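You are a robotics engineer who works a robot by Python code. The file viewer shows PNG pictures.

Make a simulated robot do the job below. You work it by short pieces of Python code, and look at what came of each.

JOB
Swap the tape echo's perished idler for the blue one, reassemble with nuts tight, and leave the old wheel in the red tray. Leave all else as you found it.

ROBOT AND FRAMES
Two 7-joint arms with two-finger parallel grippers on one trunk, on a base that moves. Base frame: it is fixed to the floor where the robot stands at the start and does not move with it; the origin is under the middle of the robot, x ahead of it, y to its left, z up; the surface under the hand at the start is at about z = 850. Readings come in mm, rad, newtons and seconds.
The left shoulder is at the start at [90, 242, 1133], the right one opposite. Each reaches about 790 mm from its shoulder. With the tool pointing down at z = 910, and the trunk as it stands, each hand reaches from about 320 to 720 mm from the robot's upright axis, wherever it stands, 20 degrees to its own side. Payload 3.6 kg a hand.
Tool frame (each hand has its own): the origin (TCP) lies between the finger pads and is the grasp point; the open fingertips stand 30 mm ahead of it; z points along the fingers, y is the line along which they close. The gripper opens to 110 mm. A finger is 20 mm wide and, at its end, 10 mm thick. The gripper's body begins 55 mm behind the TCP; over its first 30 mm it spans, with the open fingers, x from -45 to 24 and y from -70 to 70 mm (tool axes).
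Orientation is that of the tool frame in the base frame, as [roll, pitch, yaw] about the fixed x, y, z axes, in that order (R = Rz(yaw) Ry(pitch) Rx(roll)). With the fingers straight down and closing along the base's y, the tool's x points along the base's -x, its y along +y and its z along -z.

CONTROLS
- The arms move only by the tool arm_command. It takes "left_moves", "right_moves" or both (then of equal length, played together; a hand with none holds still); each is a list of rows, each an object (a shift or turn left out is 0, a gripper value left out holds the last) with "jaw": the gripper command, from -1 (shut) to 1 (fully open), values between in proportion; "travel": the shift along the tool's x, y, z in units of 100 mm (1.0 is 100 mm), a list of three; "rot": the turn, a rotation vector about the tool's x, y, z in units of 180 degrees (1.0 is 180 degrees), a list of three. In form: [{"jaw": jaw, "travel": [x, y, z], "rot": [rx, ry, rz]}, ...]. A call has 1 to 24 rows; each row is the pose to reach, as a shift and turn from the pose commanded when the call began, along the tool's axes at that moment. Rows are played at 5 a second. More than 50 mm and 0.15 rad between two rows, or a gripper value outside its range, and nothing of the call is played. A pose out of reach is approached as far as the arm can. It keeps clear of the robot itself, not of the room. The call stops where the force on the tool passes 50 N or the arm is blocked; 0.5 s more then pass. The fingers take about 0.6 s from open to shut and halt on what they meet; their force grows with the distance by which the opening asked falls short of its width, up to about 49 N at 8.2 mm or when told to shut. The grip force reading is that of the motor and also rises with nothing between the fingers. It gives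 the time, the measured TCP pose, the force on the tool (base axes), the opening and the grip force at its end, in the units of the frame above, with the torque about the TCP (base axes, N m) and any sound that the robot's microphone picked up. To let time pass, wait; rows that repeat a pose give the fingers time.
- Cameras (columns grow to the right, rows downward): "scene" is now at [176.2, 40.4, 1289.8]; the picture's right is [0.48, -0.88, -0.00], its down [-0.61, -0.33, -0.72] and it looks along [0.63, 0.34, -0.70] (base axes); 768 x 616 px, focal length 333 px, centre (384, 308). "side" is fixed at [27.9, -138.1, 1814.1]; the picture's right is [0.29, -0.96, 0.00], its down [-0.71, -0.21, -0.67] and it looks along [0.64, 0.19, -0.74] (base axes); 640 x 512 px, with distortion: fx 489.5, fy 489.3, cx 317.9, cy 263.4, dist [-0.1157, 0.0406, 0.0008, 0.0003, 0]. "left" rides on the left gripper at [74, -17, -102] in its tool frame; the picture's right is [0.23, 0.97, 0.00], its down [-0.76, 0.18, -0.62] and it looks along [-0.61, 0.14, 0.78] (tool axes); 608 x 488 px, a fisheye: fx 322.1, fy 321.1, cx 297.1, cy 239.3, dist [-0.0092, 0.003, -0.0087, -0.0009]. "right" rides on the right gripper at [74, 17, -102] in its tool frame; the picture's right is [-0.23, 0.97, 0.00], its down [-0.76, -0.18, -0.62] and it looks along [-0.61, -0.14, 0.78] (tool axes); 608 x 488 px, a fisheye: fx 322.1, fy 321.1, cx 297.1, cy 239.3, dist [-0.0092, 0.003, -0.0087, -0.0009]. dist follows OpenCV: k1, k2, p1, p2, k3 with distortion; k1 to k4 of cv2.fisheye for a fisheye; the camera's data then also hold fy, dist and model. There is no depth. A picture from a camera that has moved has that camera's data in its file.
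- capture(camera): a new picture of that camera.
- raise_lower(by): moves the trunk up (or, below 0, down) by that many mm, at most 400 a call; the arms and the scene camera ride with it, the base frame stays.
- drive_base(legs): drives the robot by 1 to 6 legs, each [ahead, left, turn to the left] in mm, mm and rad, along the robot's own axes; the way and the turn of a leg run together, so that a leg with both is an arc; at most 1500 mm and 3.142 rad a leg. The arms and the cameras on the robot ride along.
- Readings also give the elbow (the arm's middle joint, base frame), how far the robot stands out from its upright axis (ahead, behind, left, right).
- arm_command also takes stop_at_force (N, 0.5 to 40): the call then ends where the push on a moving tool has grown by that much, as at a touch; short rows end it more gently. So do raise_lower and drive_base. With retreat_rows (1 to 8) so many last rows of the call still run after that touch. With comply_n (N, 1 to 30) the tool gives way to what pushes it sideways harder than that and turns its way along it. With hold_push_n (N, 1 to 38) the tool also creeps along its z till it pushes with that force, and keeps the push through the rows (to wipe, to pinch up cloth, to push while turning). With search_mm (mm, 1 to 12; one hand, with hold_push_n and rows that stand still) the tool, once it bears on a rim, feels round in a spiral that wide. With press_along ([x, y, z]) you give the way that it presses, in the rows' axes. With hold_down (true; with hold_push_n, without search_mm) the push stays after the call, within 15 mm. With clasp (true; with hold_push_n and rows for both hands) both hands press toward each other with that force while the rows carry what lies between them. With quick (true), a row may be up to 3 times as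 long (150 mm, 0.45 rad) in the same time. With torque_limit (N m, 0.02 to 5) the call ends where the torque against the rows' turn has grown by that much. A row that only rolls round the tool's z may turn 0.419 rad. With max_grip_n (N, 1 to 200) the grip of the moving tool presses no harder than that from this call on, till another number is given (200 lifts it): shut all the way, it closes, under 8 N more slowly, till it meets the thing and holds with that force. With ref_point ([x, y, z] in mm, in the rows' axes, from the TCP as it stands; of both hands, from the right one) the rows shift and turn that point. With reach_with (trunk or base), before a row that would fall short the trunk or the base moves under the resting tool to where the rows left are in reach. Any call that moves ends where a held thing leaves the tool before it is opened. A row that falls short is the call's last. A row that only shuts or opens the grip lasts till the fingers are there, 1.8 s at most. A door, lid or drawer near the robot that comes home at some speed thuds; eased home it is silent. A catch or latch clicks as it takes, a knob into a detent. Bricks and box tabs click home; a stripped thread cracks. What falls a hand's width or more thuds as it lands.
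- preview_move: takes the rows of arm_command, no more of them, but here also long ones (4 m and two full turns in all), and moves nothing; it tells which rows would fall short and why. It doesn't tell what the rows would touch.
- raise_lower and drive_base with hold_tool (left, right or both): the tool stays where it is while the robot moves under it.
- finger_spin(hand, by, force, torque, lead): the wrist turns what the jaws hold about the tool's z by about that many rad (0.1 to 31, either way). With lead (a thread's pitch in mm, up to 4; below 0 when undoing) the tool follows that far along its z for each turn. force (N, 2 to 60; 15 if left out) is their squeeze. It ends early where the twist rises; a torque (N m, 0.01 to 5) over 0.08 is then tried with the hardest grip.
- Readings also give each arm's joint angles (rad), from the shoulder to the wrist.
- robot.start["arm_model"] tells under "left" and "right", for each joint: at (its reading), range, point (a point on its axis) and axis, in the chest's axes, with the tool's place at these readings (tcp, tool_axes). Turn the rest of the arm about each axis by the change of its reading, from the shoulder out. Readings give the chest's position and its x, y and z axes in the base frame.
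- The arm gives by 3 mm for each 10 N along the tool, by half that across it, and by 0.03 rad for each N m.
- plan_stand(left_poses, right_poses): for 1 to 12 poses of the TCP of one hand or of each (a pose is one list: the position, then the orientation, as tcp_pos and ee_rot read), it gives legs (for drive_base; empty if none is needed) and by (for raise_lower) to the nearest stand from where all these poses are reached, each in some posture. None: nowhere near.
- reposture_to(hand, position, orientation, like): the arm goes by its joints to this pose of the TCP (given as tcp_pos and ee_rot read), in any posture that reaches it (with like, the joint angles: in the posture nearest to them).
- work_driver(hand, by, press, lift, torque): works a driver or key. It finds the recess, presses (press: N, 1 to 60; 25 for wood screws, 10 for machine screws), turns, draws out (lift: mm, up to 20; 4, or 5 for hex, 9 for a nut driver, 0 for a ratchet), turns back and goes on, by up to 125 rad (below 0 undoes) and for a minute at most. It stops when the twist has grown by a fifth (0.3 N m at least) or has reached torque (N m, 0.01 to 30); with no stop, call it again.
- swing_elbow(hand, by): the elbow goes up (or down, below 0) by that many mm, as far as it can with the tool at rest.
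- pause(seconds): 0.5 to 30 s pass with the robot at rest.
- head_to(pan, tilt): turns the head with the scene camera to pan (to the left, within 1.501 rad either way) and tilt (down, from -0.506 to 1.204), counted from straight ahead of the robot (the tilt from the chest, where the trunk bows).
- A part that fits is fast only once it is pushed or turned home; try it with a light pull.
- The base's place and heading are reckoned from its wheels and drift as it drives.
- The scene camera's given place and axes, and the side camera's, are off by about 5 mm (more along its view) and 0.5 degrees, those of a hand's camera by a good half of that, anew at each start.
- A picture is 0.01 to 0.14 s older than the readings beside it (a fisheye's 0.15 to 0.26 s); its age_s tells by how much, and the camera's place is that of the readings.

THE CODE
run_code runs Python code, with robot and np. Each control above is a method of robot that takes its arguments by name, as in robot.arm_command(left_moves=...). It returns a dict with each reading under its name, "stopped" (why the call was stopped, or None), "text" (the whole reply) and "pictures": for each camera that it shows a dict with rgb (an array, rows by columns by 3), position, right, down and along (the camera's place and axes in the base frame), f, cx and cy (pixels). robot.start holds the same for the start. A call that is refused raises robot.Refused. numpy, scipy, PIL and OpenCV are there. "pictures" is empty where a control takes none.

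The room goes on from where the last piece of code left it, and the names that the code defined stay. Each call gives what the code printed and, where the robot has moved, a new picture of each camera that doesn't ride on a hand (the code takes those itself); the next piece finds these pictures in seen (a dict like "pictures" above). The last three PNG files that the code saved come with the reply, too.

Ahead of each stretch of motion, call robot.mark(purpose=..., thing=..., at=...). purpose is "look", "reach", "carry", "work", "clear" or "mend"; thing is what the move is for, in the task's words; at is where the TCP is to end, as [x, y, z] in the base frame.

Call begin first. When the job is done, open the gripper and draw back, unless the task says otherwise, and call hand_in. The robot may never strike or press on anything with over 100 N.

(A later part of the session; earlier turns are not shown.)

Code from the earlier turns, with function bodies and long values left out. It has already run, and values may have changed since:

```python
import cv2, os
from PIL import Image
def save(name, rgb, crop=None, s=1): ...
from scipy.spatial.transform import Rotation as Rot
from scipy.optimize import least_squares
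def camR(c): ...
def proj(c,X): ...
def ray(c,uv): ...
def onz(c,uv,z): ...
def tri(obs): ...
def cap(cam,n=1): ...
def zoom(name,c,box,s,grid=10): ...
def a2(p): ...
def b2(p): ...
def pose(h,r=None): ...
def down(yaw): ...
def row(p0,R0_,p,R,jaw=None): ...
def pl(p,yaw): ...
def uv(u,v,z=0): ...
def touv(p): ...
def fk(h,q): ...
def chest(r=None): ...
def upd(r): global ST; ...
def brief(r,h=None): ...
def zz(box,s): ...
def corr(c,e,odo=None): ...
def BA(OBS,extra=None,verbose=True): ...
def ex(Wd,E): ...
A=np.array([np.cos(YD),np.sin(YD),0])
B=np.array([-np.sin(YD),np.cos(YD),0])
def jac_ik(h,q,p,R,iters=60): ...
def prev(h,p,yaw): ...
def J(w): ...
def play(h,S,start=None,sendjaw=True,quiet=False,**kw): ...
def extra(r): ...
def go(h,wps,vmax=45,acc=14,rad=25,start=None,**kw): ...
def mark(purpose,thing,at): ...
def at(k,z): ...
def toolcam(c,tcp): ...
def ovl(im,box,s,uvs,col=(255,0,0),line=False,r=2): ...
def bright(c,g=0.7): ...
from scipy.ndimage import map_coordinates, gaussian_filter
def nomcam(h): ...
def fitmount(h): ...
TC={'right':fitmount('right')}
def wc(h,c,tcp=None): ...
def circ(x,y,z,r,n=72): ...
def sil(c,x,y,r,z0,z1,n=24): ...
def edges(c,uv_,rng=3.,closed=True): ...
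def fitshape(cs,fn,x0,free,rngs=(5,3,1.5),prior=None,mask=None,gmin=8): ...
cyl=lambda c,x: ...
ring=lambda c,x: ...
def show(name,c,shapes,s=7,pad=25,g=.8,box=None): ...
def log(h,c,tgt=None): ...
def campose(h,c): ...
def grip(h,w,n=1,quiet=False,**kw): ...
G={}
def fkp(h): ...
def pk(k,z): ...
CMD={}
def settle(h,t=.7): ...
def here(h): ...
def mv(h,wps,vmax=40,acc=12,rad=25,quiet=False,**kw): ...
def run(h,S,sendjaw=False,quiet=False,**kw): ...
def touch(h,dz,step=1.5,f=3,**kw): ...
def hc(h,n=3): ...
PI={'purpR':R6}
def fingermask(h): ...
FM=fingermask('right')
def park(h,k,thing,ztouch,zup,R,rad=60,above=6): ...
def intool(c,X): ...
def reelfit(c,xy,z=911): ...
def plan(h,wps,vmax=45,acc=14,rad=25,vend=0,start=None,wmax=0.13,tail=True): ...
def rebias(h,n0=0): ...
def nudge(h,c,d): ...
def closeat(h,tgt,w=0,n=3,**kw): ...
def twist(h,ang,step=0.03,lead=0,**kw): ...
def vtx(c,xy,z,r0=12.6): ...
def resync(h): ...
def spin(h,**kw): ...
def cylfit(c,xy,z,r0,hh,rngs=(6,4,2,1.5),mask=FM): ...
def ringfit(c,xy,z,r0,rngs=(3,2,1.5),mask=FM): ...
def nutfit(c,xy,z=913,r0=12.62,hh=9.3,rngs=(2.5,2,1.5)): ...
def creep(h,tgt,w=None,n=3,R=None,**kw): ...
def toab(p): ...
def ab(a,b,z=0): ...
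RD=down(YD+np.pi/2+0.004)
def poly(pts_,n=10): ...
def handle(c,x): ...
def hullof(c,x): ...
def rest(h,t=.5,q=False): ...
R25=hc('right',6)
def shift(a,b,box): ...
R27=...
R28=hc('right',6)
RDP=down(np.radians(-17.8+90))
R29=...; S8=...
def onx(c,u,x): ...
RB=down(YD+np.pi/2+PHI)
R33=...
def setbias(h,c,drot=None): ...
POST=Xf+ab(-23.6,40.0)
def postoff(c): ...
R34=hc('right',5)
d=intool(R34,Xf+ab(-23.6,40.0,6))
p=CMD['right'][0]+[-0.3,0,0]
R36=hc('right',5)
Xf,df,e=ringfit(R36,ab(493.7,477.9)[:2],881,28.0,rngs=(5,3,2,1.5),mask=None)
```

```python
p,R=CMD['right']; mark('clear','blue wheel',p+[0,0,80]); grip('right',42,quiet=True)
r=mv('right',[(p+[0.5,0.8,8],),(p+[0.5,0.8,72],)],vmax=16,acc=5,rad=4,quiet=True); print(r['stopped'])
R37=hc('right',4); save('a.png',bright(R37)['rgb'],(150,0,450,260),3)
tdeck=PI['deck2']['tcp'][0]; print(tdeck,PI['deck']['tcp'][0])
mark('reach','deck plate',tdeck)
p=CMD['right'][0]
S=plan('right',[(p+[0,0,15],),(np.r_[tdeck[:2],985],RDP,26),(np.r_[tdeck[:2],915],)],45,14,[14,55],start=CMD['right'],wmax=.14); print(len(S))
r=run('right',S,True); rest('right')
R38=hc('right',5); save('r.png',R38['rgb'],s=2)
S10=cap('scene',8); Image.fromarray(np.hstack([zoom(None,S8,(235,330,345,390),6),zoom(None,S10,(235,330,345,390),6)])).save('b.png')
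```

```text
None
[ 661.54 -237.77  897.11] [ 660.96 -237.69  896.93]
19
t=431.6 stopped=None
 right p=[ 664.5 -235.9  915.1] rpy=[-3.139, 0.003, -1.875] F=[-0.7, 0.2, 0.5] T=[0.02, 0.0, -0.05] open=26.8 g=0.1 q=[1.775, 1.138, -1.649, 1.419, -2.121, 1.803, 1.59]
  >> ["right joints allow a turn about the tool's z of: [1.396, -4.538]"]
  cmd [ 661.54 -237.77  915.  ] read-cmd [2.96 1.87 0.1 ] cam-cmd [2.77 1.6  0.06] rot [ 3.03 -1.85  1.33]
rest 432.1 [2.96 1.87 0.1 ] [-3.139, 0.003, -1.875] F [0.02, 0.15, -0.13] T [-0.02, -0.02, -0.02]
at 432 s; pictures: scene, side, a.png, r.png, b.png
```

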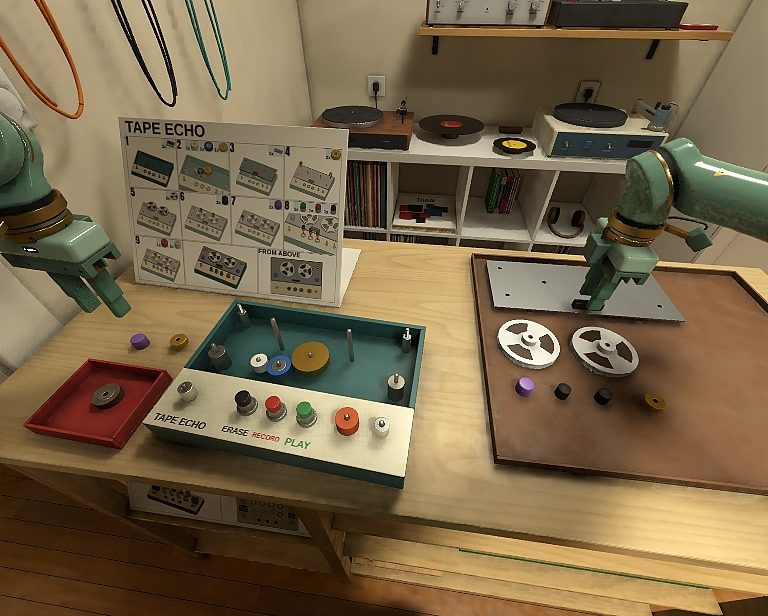

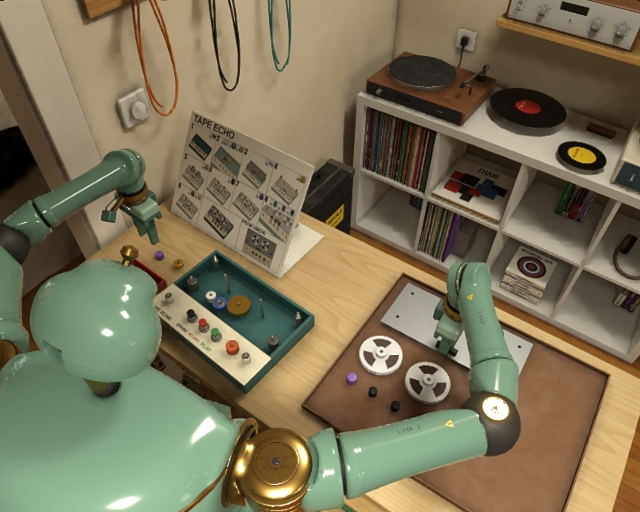

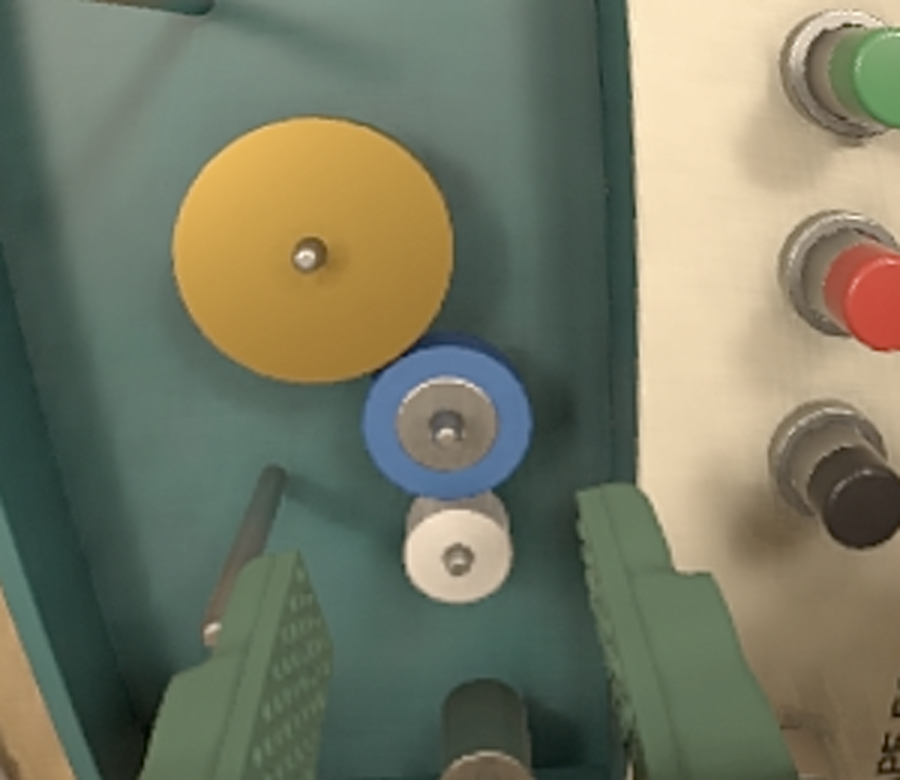

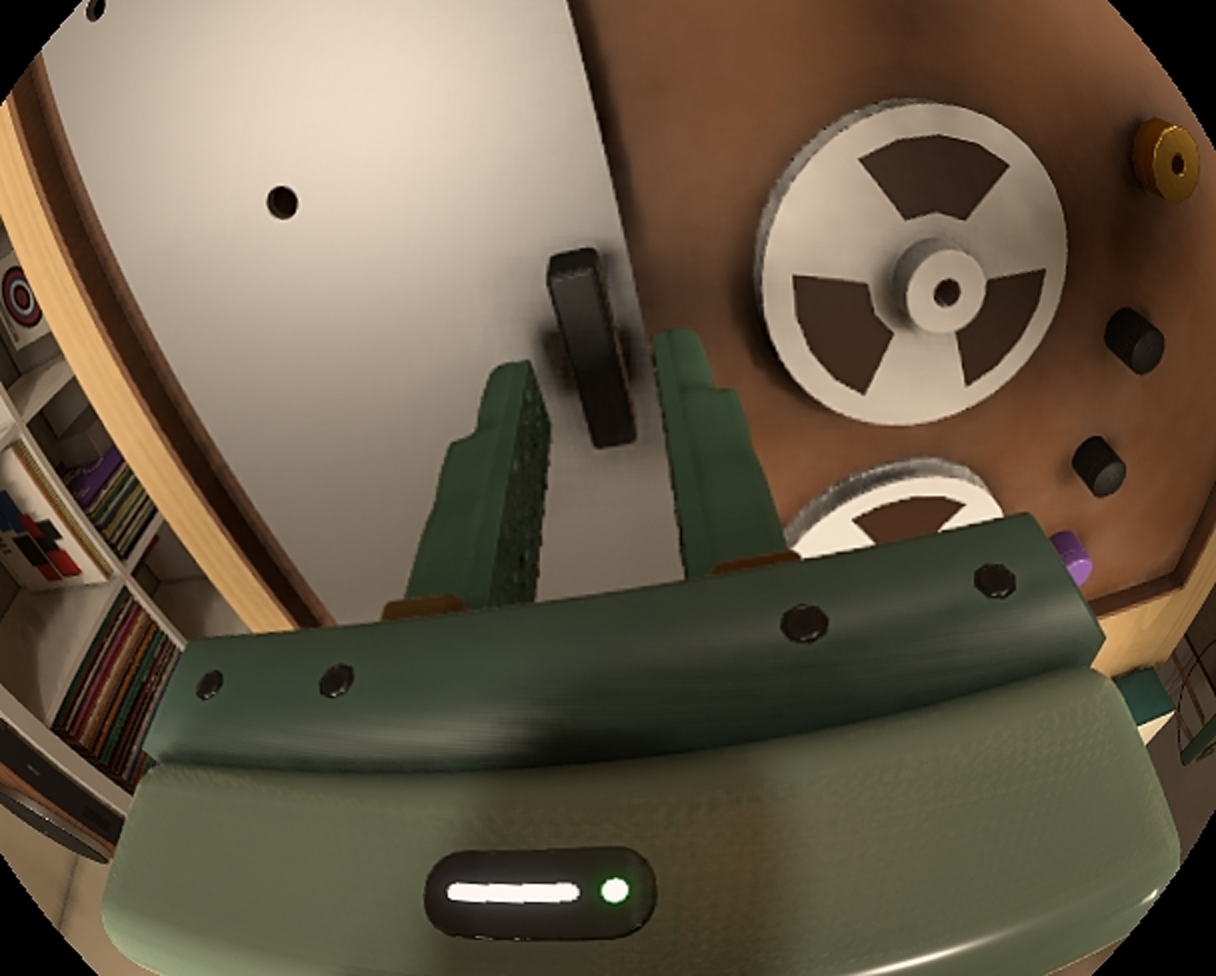

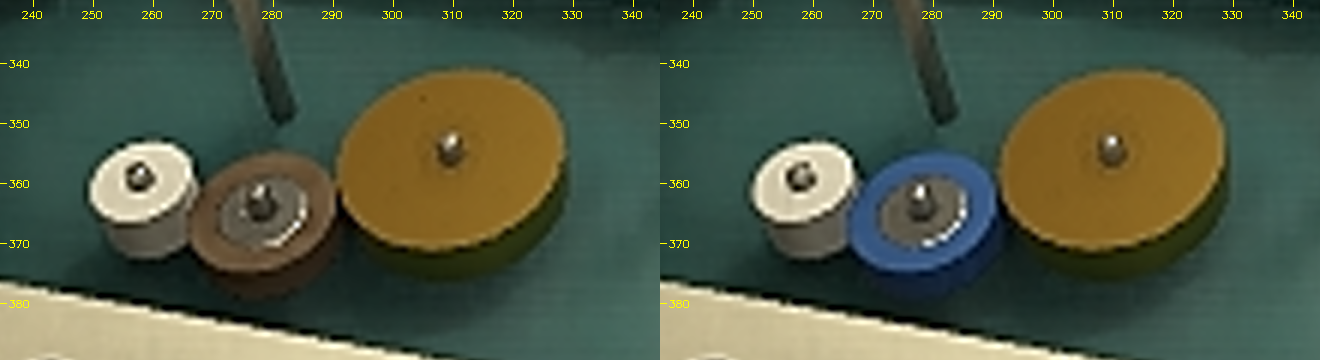

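```python
def edgemodel(c,regions,lo=25,hi=60,maxn=500):
    g=cv2.GaussianBlur(c['rgb'],(0,0),.8); ed=cv2.Canny(g,lo,hi,L2gradient=True); yy,xx=np.nonzero(ed); u=np.c_[xx,yy].astype(float)
    gf=g.astype(np.float32); gx=cv2.Sobel(gf,-1,1,0)[yy,xx]; gy=cv2.Sobel(gf,-1,0,1)[yy,xx]
    th=.5*np.arctan2(2*(gx*gy).sum(1),(gx*gx-gy*gy).sum(1)); n=np.c_[np.cos(th),np.sin(th)]
    M=[]
    for z,pred in regions:
        P_=onz(c,u,z); k=np.nonzero(pred(P_,u))[0]
        if len(k)>maxn: k=k[np.linspace(0,len(k)-1,maxn).astype(int)]
        if not len(k): continue
        off,gv,_=srch(c,u[k],n[k],1.0); uu=u[k]+off[:,None]*n[k]; P1=onz(c,uu,z); P2=onz(c,uu+np.c_[-n[k,1],n[k,0]],z); M.append((P1,P2-P1,gv))
    return tuple(np.vstack([m[i] for m in M]) for i in range(3))
def srch(c,u,n,rng,gv=None):
    s=np.arange(-rng-1,rng+1.01,.25); q=u[:,None,:]+s[None,:,None]*n[:,None,:]
    if '_g' not in c or c.get('_gid')!=id(c['rgb']): c['_g']=cv2.GaussianBlur(c['rgb'].astype(np.float32),(0,0),.7); c['_gid']=id(c['rgb'])
    pr=np.stack([map_coordinates(c['_g'][...,k],[q[...,1],q[...,0]],order=3,mode='nearest') for k in range(3)],-1); D=pr[:,4:]-pr[:,:-4]; ss=s[2:-2]
    g=np.linalg.norm(D,axis=2) if gv is None else (D*gv[:,None,:]).sum(2)
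    i=np.clip((g*np.exp(-.5*(ss/(1.5*rng))**2)).argmax(1),1,len(ss)-2); k=np.arange(len(i)); a,b,cc=g[k,i-1],g[k,i],g[k,i+1]
    off=ss[i]+.25*np.clip(.5*(a-cc)/np.minimum(a-2*b+cc,-1e-6),-1,1); d=D[k,i]
    return off,d/(np.linalg.norm(d,axis=1)[:,None]+1e-9),b
def xf(x,P_,cen): return (P_-cen)@Rot.from_rotvec([x[4]*1e-3,x[5]*1e-3,x[3]*1e-3]).as_matrix().T+cen+x[:3]
def track(c,M,cen,x0=(0,0,0,0,0,0),rngs=(8,5,3,2,1.5,1.2),sig=(30,30,3,30,1.5,1.5),name=None,usemask=False):
    x0=np.array(x0,float); x=x0.copy(); P_,T_,gv=M
    for rg in rngs:
        u=proj(c,xf(x,P_,cen)); t=proj(c,xf(x,P_+T_,cen))-u; t/=np.linalg.norm(t,axis=1)[:,None]; n=np.c_[t[:,1],-t[:,0]]
        off,_,b=srch(c,u,n,rg,gv); e=u+off[:,None]*n; w=(b>4)*(u[:,0]>3)*(u[:,0]<604)*(u[:,1]>3)*(FM(c,u) if usemask else 1)
        f=lambda y: np.r_[((proj(c,xf(y,P_,cen))-e)*n).sum(1)*w,(y-x0)/np.array(sig)*1.0]
        s=least_squares(f,x,loss='cauchy',f_scale=.3*max(1,rg/2)); x=s.x
    res=np.abs(s.fun[:-6])[w>0]
    if name:
        b_=(0,0,608,330); im=zoom(None,bright(c,.8),b_,2,0); ovl(im,b_,2,proj(c,xf(x,P_,cen))[w>0],(0,255,255),r=1); Image.fromarray(im).save(name)
    return x,(round(float(np.median(res)),2),round(float((res<.7).mean()),2),len(res))
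def deckmodel(c,ztool=30.6):
    p,R=c['tcp']; z=p[2]-ztool
    def T(P_): return R.inv().apply(P_-p)
    def top(P_,u):
        q=T(P_); return ((np.hypot(q[:,0]-57,q[:,1]+66)<7.5)|((np.abs(q[:,1]-11)<2.2)&(q[:,0]>17))|((np.abs(q[:,1]+127.3)<2.5)&(q[:,0]>-60)))&(u[:,1]>4)
    def hnd(P_,u):
        q=T(P_); return (np.abs(q[:,1])<7)&(q[:,0]>-27)&(q[:,0]<-22)
    return edgemodel(c,[(z,top),(z+14.5,hnd)],lo=15,hi=35)
MD=deckmodel(PI['deck2']); cen=PI['deck2']['tcp'][0]
print(track(PI['deck2'],MD,cen,name='a.png'))
x,q=track(R38,MD,cen,name='b.png'); print(x,q,cen+x[:3]-R38['tcp'][0])
print((PI['deck2']['tcp'][1]*R38['tcp'][1].inv()).as_rotvec()*1e3)
```

```text
(array([-0.01, -0.01,  0.  ,  0.07,  0.04, -0.02]), (0.0, 1.0, 518))
[ 0.75  0.02 -0.    2.09 -1.33 -6.27] (0.08, 0.95, 522) [ -2.12  -1.72 -17.92]
[-6.21  6.87 -1.71]
at 432 s; pictures: a.png, b.png
```

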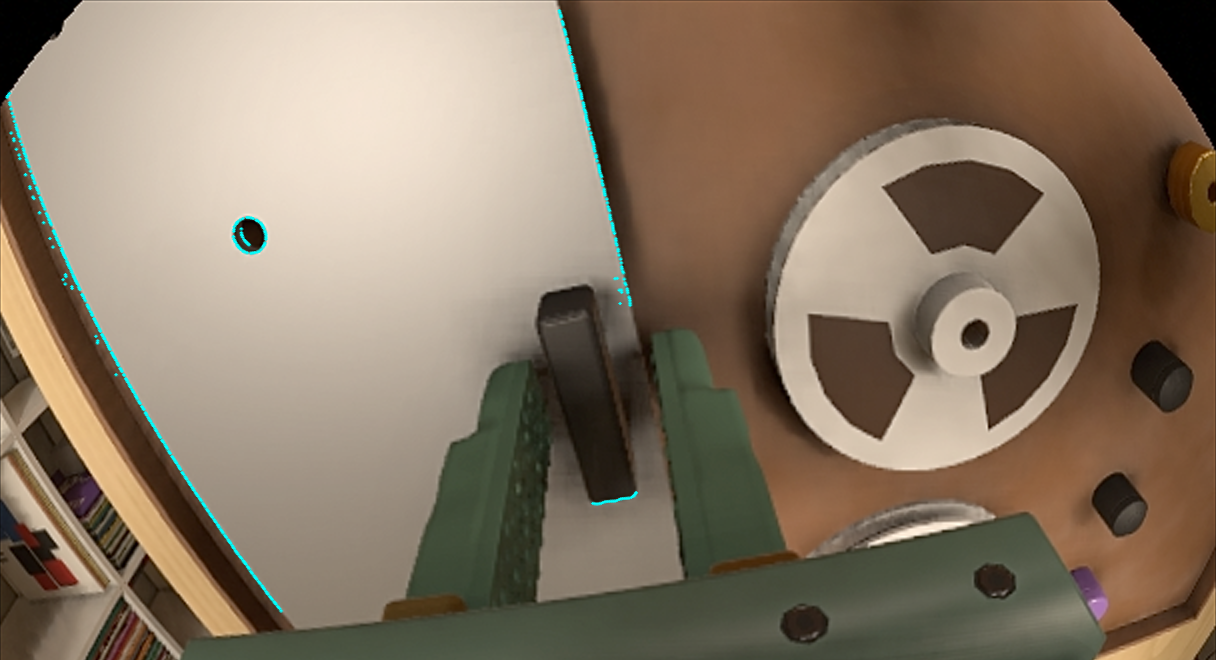

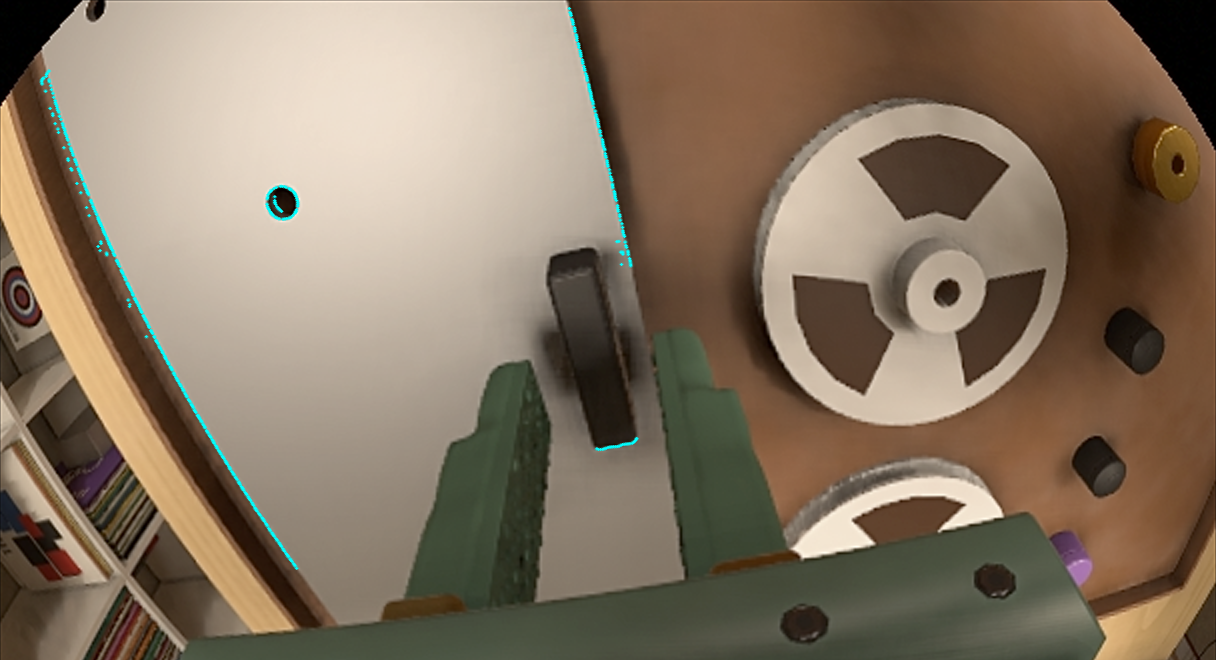

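```python
def initx(ref,c):
    dR=(c['tcp'][1]*ref['tcp'][1].inv()).as_rotvec()*1e3; return np.r_[c['tcp'][0]-ref['tcp'][0],dR[2],dR[0],dR[1]]
def toolmodel(ref,M):
    p,R=ref['tcp']; return (R.inv().apply(M[0]-p),R.inv().apply(M[1]),M[2])
def ttrack(h,c,Mt,x0=(0,0,0,0,0,0),**kw):
    """pose of a tool-frame model in the tool frame of picture c: shift xyz, turn z, x, y (mrad)"""
    t=dict(TC[h]); t['rgb']=c['rgb']; return track(t,Mt,np.zeros(3),x0,**kw)
MDT=toolmodel(R29,deckmodel(R29,31.2))
for n,c in [('R28',R28),('R27',R27),('grip',G['deck']),('deck2',PI['deck2'])]: print(n,ttrack('right',c,MDT,sig=(30,30,10,30,10,10)))
x,q=ttrack('right',R38,MDT,(2,0,17,0,0,0),sig=(30,30,10,30,10,10),name='a.png'); print('now',x,q)
```

```text
R28 (array([  1.38,   1.22,  -0.04,  -3.07,  32.99, -36.42]), (0.12, 0.93, 270))
R27 (array([  1.31,   1.36,   0.02,  -1.71,  37.71, -35.6 ]), (0.08, 0.91, 244))
grip (array([ 0.13,  0.22, -0.13, -0.03,  4.02, -0.56]), (0.07, 0.92, 246))
deck2 (array([-0.44, -1.88, -0.35,  3.73,  3.59,  0.18]), (0.11, 0.96, 283))
now [ 1.83 -0.32 17.64  3.25  6.06  9.32] (0.15, 0.92, 290)
at 432 s; pictures: a.png
```

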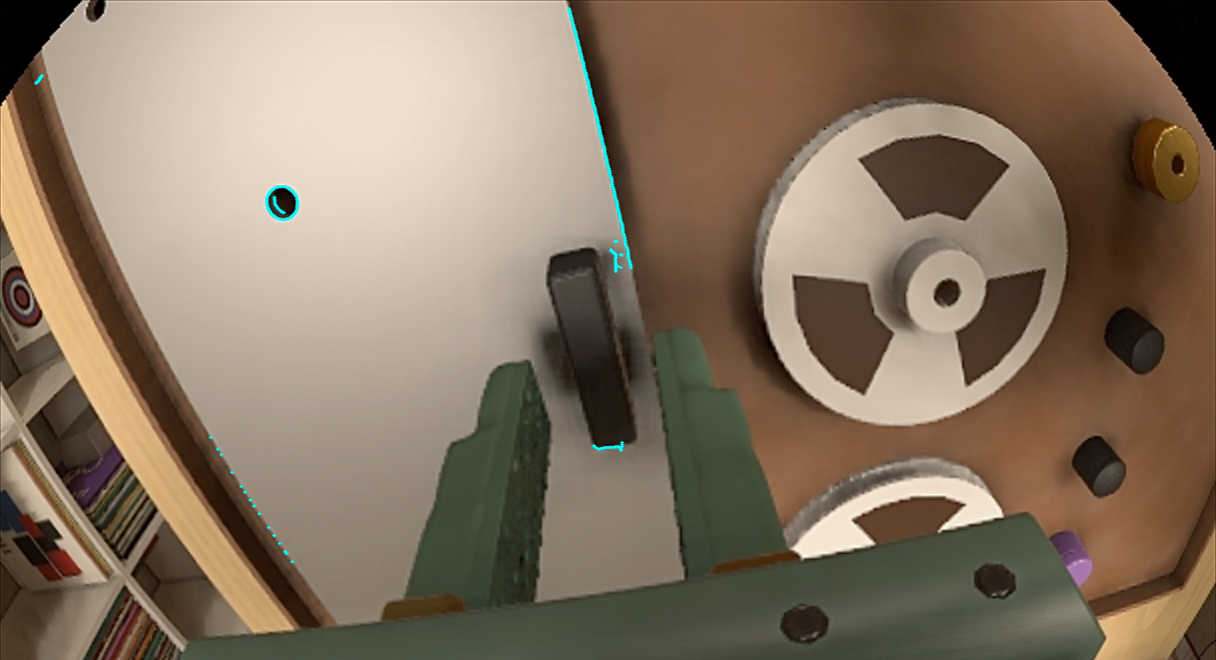

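```python
def deckmodel(c,ztool=30.6):
    p,R=c['tcp']; z=p[2]-ztool
    def T(P_): return R.inv().apply(P_-p)
    def top(P_,u):
        q=T(P_); return ((np.abs(np.hypot(q[:,0]-57,q[:,1]+66)-4.6)<2)|(np.abs(np.hypot(q[:,0]+58,q[:,1]+66)-4.6)<2.5)|((np.abs(q[:,1]-11.2)<1.2)&(q[:,0]>22))|((np.abs(q[:,1]+125.5)<3.5)&(q[:,0]>-60)&(q[:,0]<75)))&(u[:,1]>4)
    def hnd(P_,u):
        q=T(P_); return (np.abs(q[:,1]-1)<4)&(q[:,0]>-27)&(q[:,0]<-22)
    return edgemodel(c,[(z,top),(z+14.5,hnd)],lo=15,hi=35)
MDT=toolmodel(R29,deckmodel(R29,31.2)); SG=(30,30,10,30,3,3)
for n,c in [('R28',R28),('grip',G['deck']),('deck2',PI['deck2'])]: print(n,ttrack('right',c,MDT,sig=SG,rngs=(5,3,2,1.5,1.2),name='a.png' if n=='R28' else None))
x,q=ttrack('right',R38,MDT,(2,0,17,0,0,0),sig=SG); print('now',x,q)
tgt=nudge('right',R38,[x[0],x[1],x[2]-0.3]); Rg=CMD['right'][1]*Rot.from_rotvec([0,0,x[3]*1e-3])
r=mv('right',[(tgt,Rg,20)],vmax=5,acc=3,stop_at_force=4)
R39=hc('right',4); x,q=ttrack('right',R39,MDT,sig=SG,name='b.png'); print('at grip',x,q)
if np.abs(x[:3]).max()<2:
    r=closeat('right',nudge('right',R39,[x[0]*.7,x[1]*.7,min(x[2],1)*.7-.2]),max_grip_n=200)
    R40=hc('right',4); print('closed',ttrack('right',R40,MDT,sig=SG))
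```

```text
R28 (array([ 0.16, -0.22, -0.04, -1.5 , -2.14, -2.7 ]), (0.06, 0.99, 287))
grip (array([ 0.06,  0.16, -0.1 ,  0.87,  4.14, -0.21]), (0.1, 0.9, 299))
deck2 (array([-0.45, -1.92, -0.23,  3.81,  4.24,  0.36]), (0.06, 0.96, 377))
now [ 1.55 -0.62 18.27  6.33  7.99 11.26] (0.06, 0.98, 366)
t=433.7 stopped=None
 right p=[ 664.4 -238.6  897.7] rpy=[-3.141, 0.001, -1.884] F=[0.1, -0.3, 0.1] T=[0.01, -0.04, 0.01] open=20.8 g=0.1 q=[1.731, 1.134, -1.642, 1.405, -2.11, 1.756, 1.611]
  >> ["right joints allow a turn about the tool's z of: [1.396, -4.712]"]
  cmd [ 661.71 -239.39  897.03] read-cmd [2.69 0.79 0.67] cam-cmd [ 3.19  0.61 -0.53] rot [ 1.91 -1.84 -0.09]
at grip [  0.4    0.83   0.26 -12.22   4.87   0.14] (0.06, 0.95, 382)
t=435.3 stopped=None
 right p=[ 663.9 -238.3  897.7] rpy=[-3.141, 0.001, -1.884] F=[0.2, -0.7, 0.0] T=[-0.04, -0.22, -0.06] open=11.7 g=48.8 q=[1.731, 1.138, -1.642, 1.41, -2.112, 1.756, 1.614]
  >> ["right joints allow a turn about the tool's z of: [1.396, -4.712]"]
  cmd [ 661.07 -239.48  897.04] read-cmd [2.83 1.18 0.66] cam-cmd [2.52 0.96 0.35] rot [ 2.45 -0.84  0.12]
closed (array([-0.41,  0.06,  0.21, -1.9 ,  4.56,  8.19]), (0.06, 1.0, 420))
at 435 s; pictures: scene, side, a.png, b.png
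```

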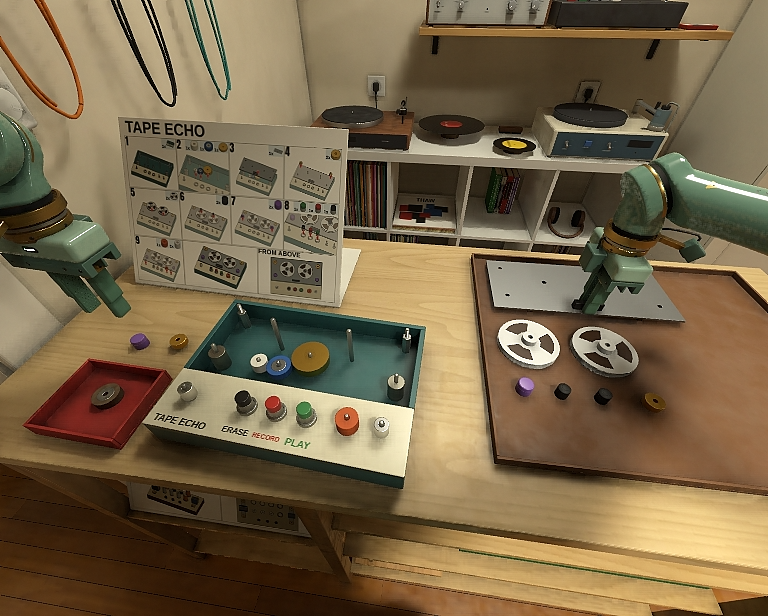

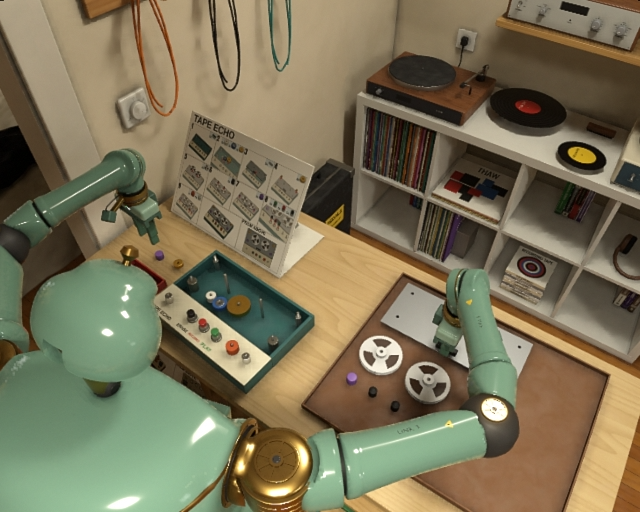

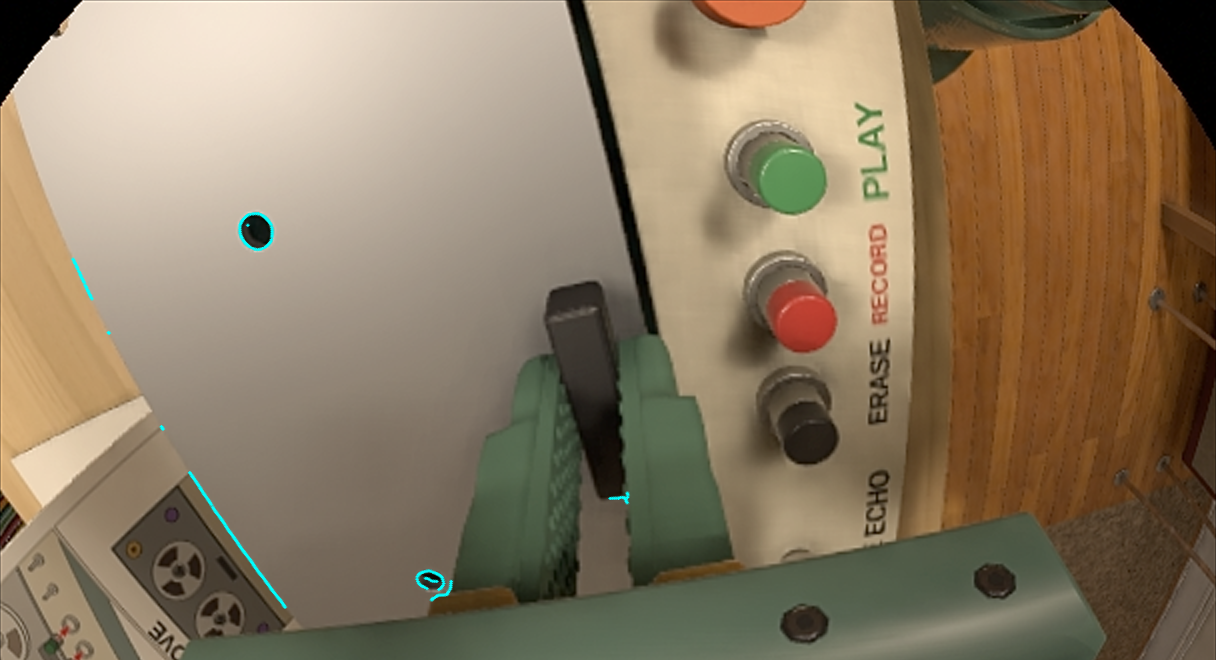

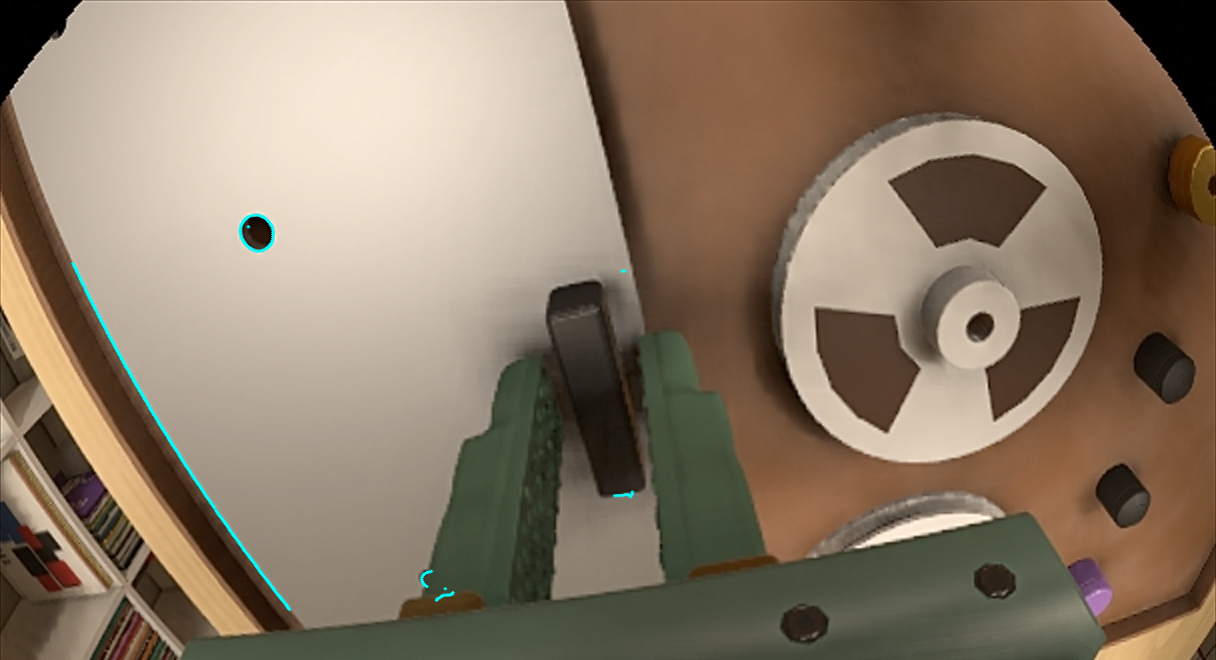

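```python
p=CMD['right'][0]; t=G['deck']['tcp'][0]*[1,1,0]+[0.2,0.3,0]; mark('carry','deck plate',t+[0,0,930])
S=plan('right',[(np.r_[p[:2],980],),(uv(510,230,994),RD),(t+[0,0,994],),(t+[0,0,976],)],38,8,[50,100,14],start=CMD['right'])
pv=robot.preview_move(right_moves=[row(*CMD['right'],s[0],s[1]) for s in S[::2]+[S[-1]]])['text']; print(len(S),pv)
def panelmodel(c):
    def txt(P_,u):
        a=P_@A; b=P_@B; return (a>346)&(a<378)&(b>400)&(b<600)&(u[:,1]<255)
    def seam(P_,u):
        a=P_@A; b=P_@B; return (np.abs(a-433)<1.5)&(b>395)&(b<452)&(u[:,1]>4)&(u[:,1]<150)
    cs=[toab([533.1,257.3,0]),toab([548.1,293.4,0]),toab([563.1,330.1,0])]
    def heads(P_,u):
        a=P_@A; b=P_@B; return np.any([(np.abs(np.hypot(a-q[0],b-q[1])-8.4)<1.6)&((b-q[1])-(a-q[0])*.8>0) for q in cs],0)
    return edgemodel(c,[(893.5,txt),(893.5,seam),(921.4,heads)],lo=30,hi=70,maxn=600)
MP28=panelmodel(R28); c28=R28['tcp'][0]
for n,c in [('R27',R27),('grip',G['deck']),('R25',R25)]:
    x,q=track(c,MP28,c28,name='a.png' if n=='R27' else None); print(n,x,q,'tcp in R28 frame',c['tcp'][0]-x[:3]-c28)
if pv.startswith('every'):
    r=run('right',S); rest('right')
    R41=hc('right',6); L18=hc('left',5)
    x,q=track(R41,MP28,c28,name='b.png'); print('now',x,q,'tcp in R28 frame',R41['tcp'][0]-x[:3]-c28)
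    print('deck in hand',ttrack('right',R41,MDT,sig=SG,rngs=(4,3,2,1.5,1.2)))
    save('l.png',L18['rgb'],(0,40,200,280),4)
```

```text
23 every row is in reach
R27 [-0.73  0.25  0.05  2.02  3.66  2.1 ] (0.14, 0.96, 788) tcp in R28 frame [  0.05   1.53 -30.67]
grip [-0.24  0.02 -0.53 -0.08  2.29  3.62] (0.17, 0.96, 715) tcp in R28 frame [ -0.24   1.21 -43.02]
R25 [ 0.24  0.84 -0.49  0.34  2.14  1.97] (0.15, 0.96, 791) tcp in R28 frame [ -1.04   1.49 -29.42]
t=440.3 stopped=None
 right p=[597.1 268.8 976.7] rpy=[3.14, 0.003, -1.96] F=[0.5, 0.2, -5.2] T=[0.09, 0.25, 0.0] open=11.7 g=48.2 q=[1.815, 0.086, -1.499, 1.545, -2.199, 2.012, 2.749]
  >> ["right joints allow a turn about the tool's z of: [0.524, -5.76]"]
  cmd [596.12 267.73 976.  ] read-cmd [0.98 1.07 0.7 ] cam-cmd [2.11 0.72 1.25] rot [4.25 0.29 3.46]
rest 440.8 [0.98 0.87 0.9 ] [3.14, 0.003, -1.96] F [-0.21, -0.15, -4.92] T [0.1, 0.24, -0.01]
now [ 0.17  0.12 -0.33 -0.28 -2.42 -0.02] (0.11, 0.99, 839) tcp in R28 frame [1.06 2.1  3.58]
deck in hand (array([-0.08, -0.27,  0.47, -4.09, -1.09,  3.14]), (0.08, 0.96, 291))
at 441 s; pictures: scene, side, a.png, b.png, l.png
```

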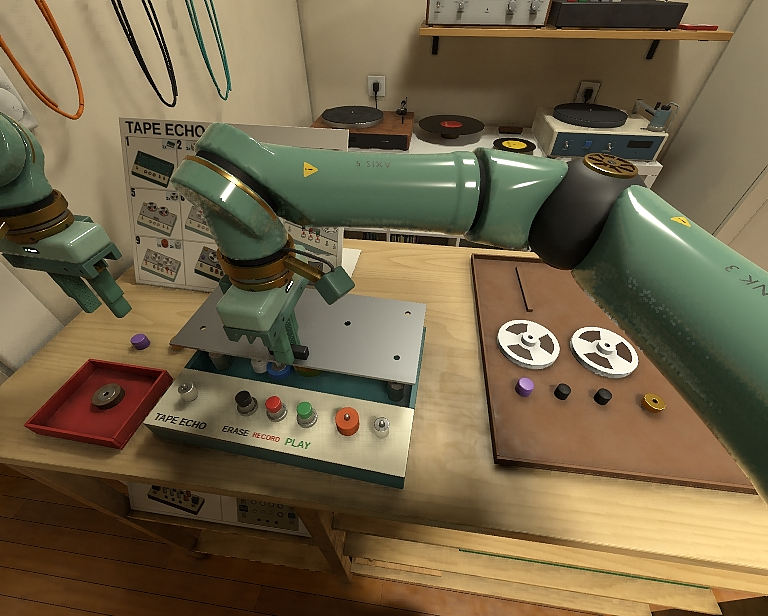

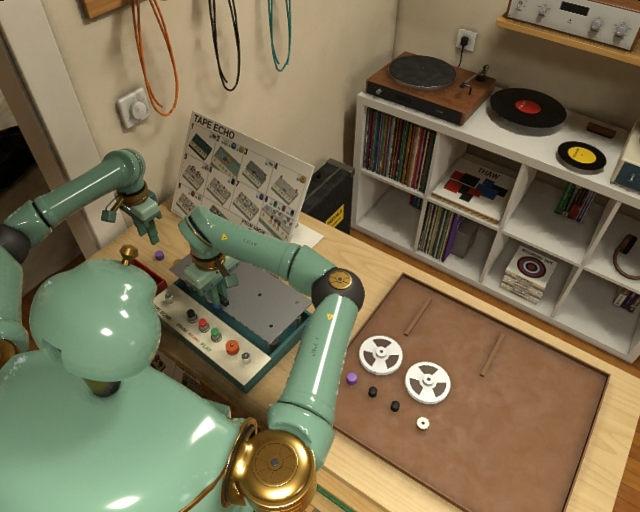

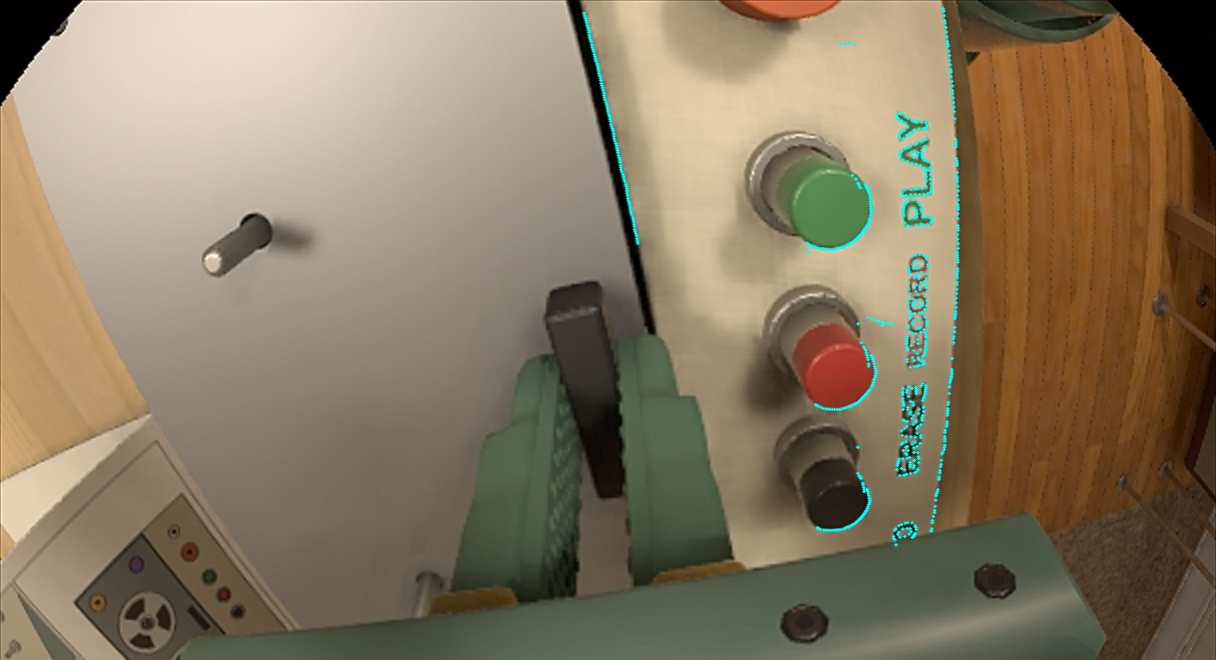

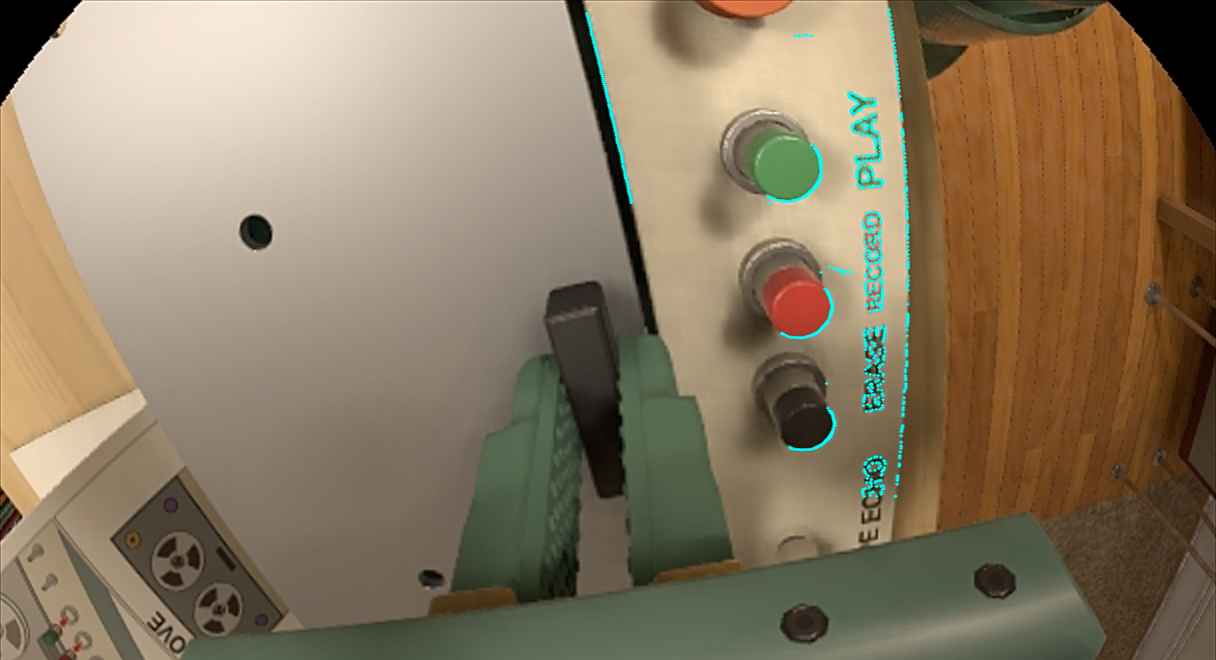

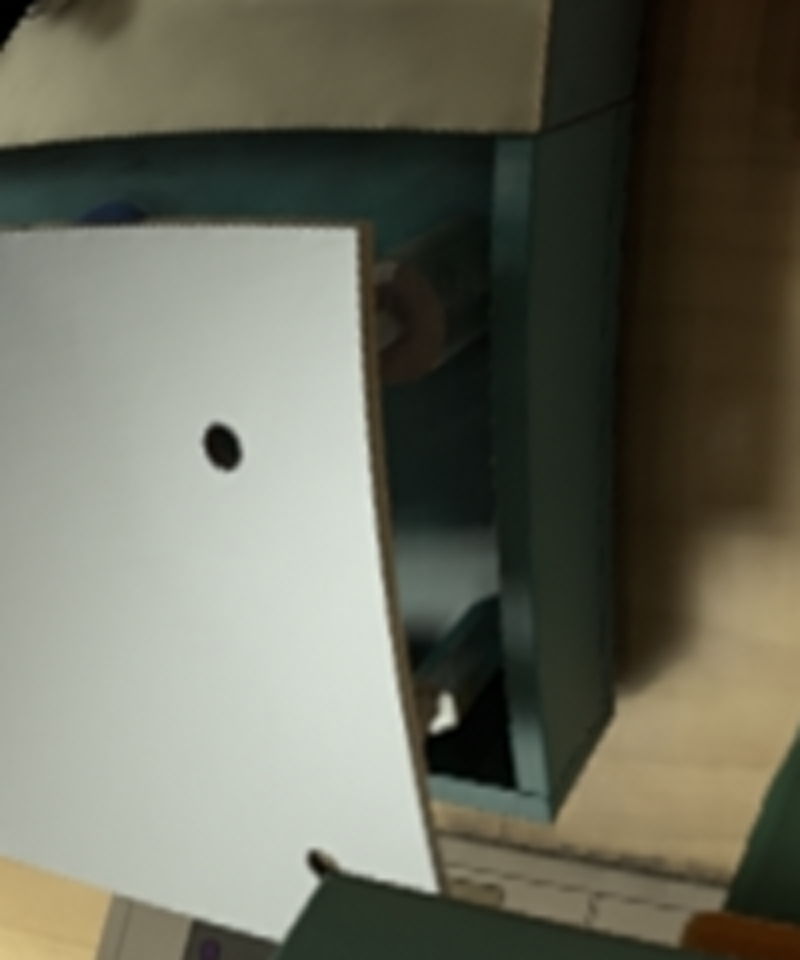

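```python
HOLES=np.array([[57.5,-66,31],[-58,-66,31],[137,-103,31],[-138,-103,31],[135,-21,31],[-136,-21,31]],float)
def inv_xf(x,P_,cen): return (P_-cen-x[:3])@Rot.from_rotvec([x[4]*1e-3,x[5]*1e-3,x[3]*1e-3]).as_matrix()+cen
def holes(c,fixed=None):
    x,q=track(c,MP28,c28,rngs=(6,4,2,1.5,1.2)); xd=fixed if fixed is not None else ttrack('right',c,MDT,sig=SG,rngs=(3,2,1.5,1.2))[0]
    p,R=c['tcp']; return inv_xf(x,p+R.apply(xf(xd,HOLES,np.zeros(3))),c28),xd
H0,xd0=holes(G['deck'])
def herr(c,fixed=None):
    H,xd=holes(c,fixed); D=H-H0; Dab=np.c_[D@A,D@B,D[:,2]]; r_=H0-H0[:2].mean(0); yaw=(r_[:,0]*(D[:,1]-D[:,1].mean())-r_[:,1]*(D[:,0]-D[:,0].mean())).sum()/((r_[:,:2]-r_[:,:2].mean(0))**2).sum()
    print(Dab.T,'yaw',round(yaw*1e3,1)); return D[:2].mean(0),yaw,xd
for c in (R27,R28): herr(c)
D,yw,xd1=herr(R41); print(D)
```

```text
[[-2.59 -0.57 -4.01  0.81 -3.92  0.83]
 [-0.11 -0.2  -0.64 -0.86  0.68  0.46]
 [15.8  11.95 19.44 10.26 17.19  8.15]] yaw -17.4
[[ 0.61  0.46  0.71  0.36  0.71  0.36]
 [-0.82 -0.81 -0.77 -0.77 -0.87 -0.87]
 [41.88 42.65 40.94 42.78 41.85 43.66]] yaw 1.3
[[ 0.92  0.34  1.32 -0.06  1.31 -0.05]
 [ 2.06  2.05  2.24  2.23  1.84  1.83]
 [44.63 45.59 43.44 45.71 44.65 46.88]] yaw 5.0
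[ 1.38  1.65 45.11]
at 441 s; pictures: none, as the robot has not moved
```

```python
p,R=CMD['right']
r=mv('right',[(p+[-D[0],-D[1],-3],Rot.from_rotvec([0,0,-.002])*R),(p+[-D[0],-D[1],-8],)],vmax=3,acc=2,rad=2,stop_at_force=4); rest('right')
R42=hc('right',6); D,yw,xd=herr(R42); print(D,xd); D_,yw_,_=herr(R42,xd0); save('r.png',R42['rgb'],(60,60,480,310),3)
```

```text
t=442.3 stopped=None
 right p=[594.8 268.4 968.1] rpy=[3.14, 0.003, -1.96] F=[0.1, -0.3, -5.6] T=[0.08, 0.23, -0.03] open=11.7 g=49.3 q=[1.796, 0.094, -1.506, 1.562, -2.21, 2.002, 2.765]
  >> ["right joints allow a turn about the tool's z of: [0.524, -5.76]"]
  cmd [594.74 266.08 968.  ] read-cmd [0.06 2.32 0.1 ] cam-cmd [ 0.33  0.06 -0.9 ] rot [4.03 1.08 3.43]
rest 442.8 [0.16 2.32 0.  ] [3.139, 0.003, -1.96] F [-0.26, 0.06, -4.87] T [0.08, 0.22, -0.01]
[[-0.77 -1.27 -0.42 -1.62 -0.43 -1.62]
 [-0.38 -0.38 -0.22 -0.22 -0.57 -0.57]
 [36.21 36.93 35.18 36.89 36.38 38.06]] yaw 4.4
[-1.09  0.05 36.57] [-0.1  -0.16  0.3  -3.35 -1.35  3.3 ]
[[-1.15 -1.16 -1.15 -1.16 -1.15 -1.16]
 [-0.7  -0.7  -0.71 -0.7  -0.7  -0.7 ]
 [36.76 37.87 35.67 38.31 36.41 39.02]] yaw 0.0
at 443 s; pictures: scene, side, r.png
```

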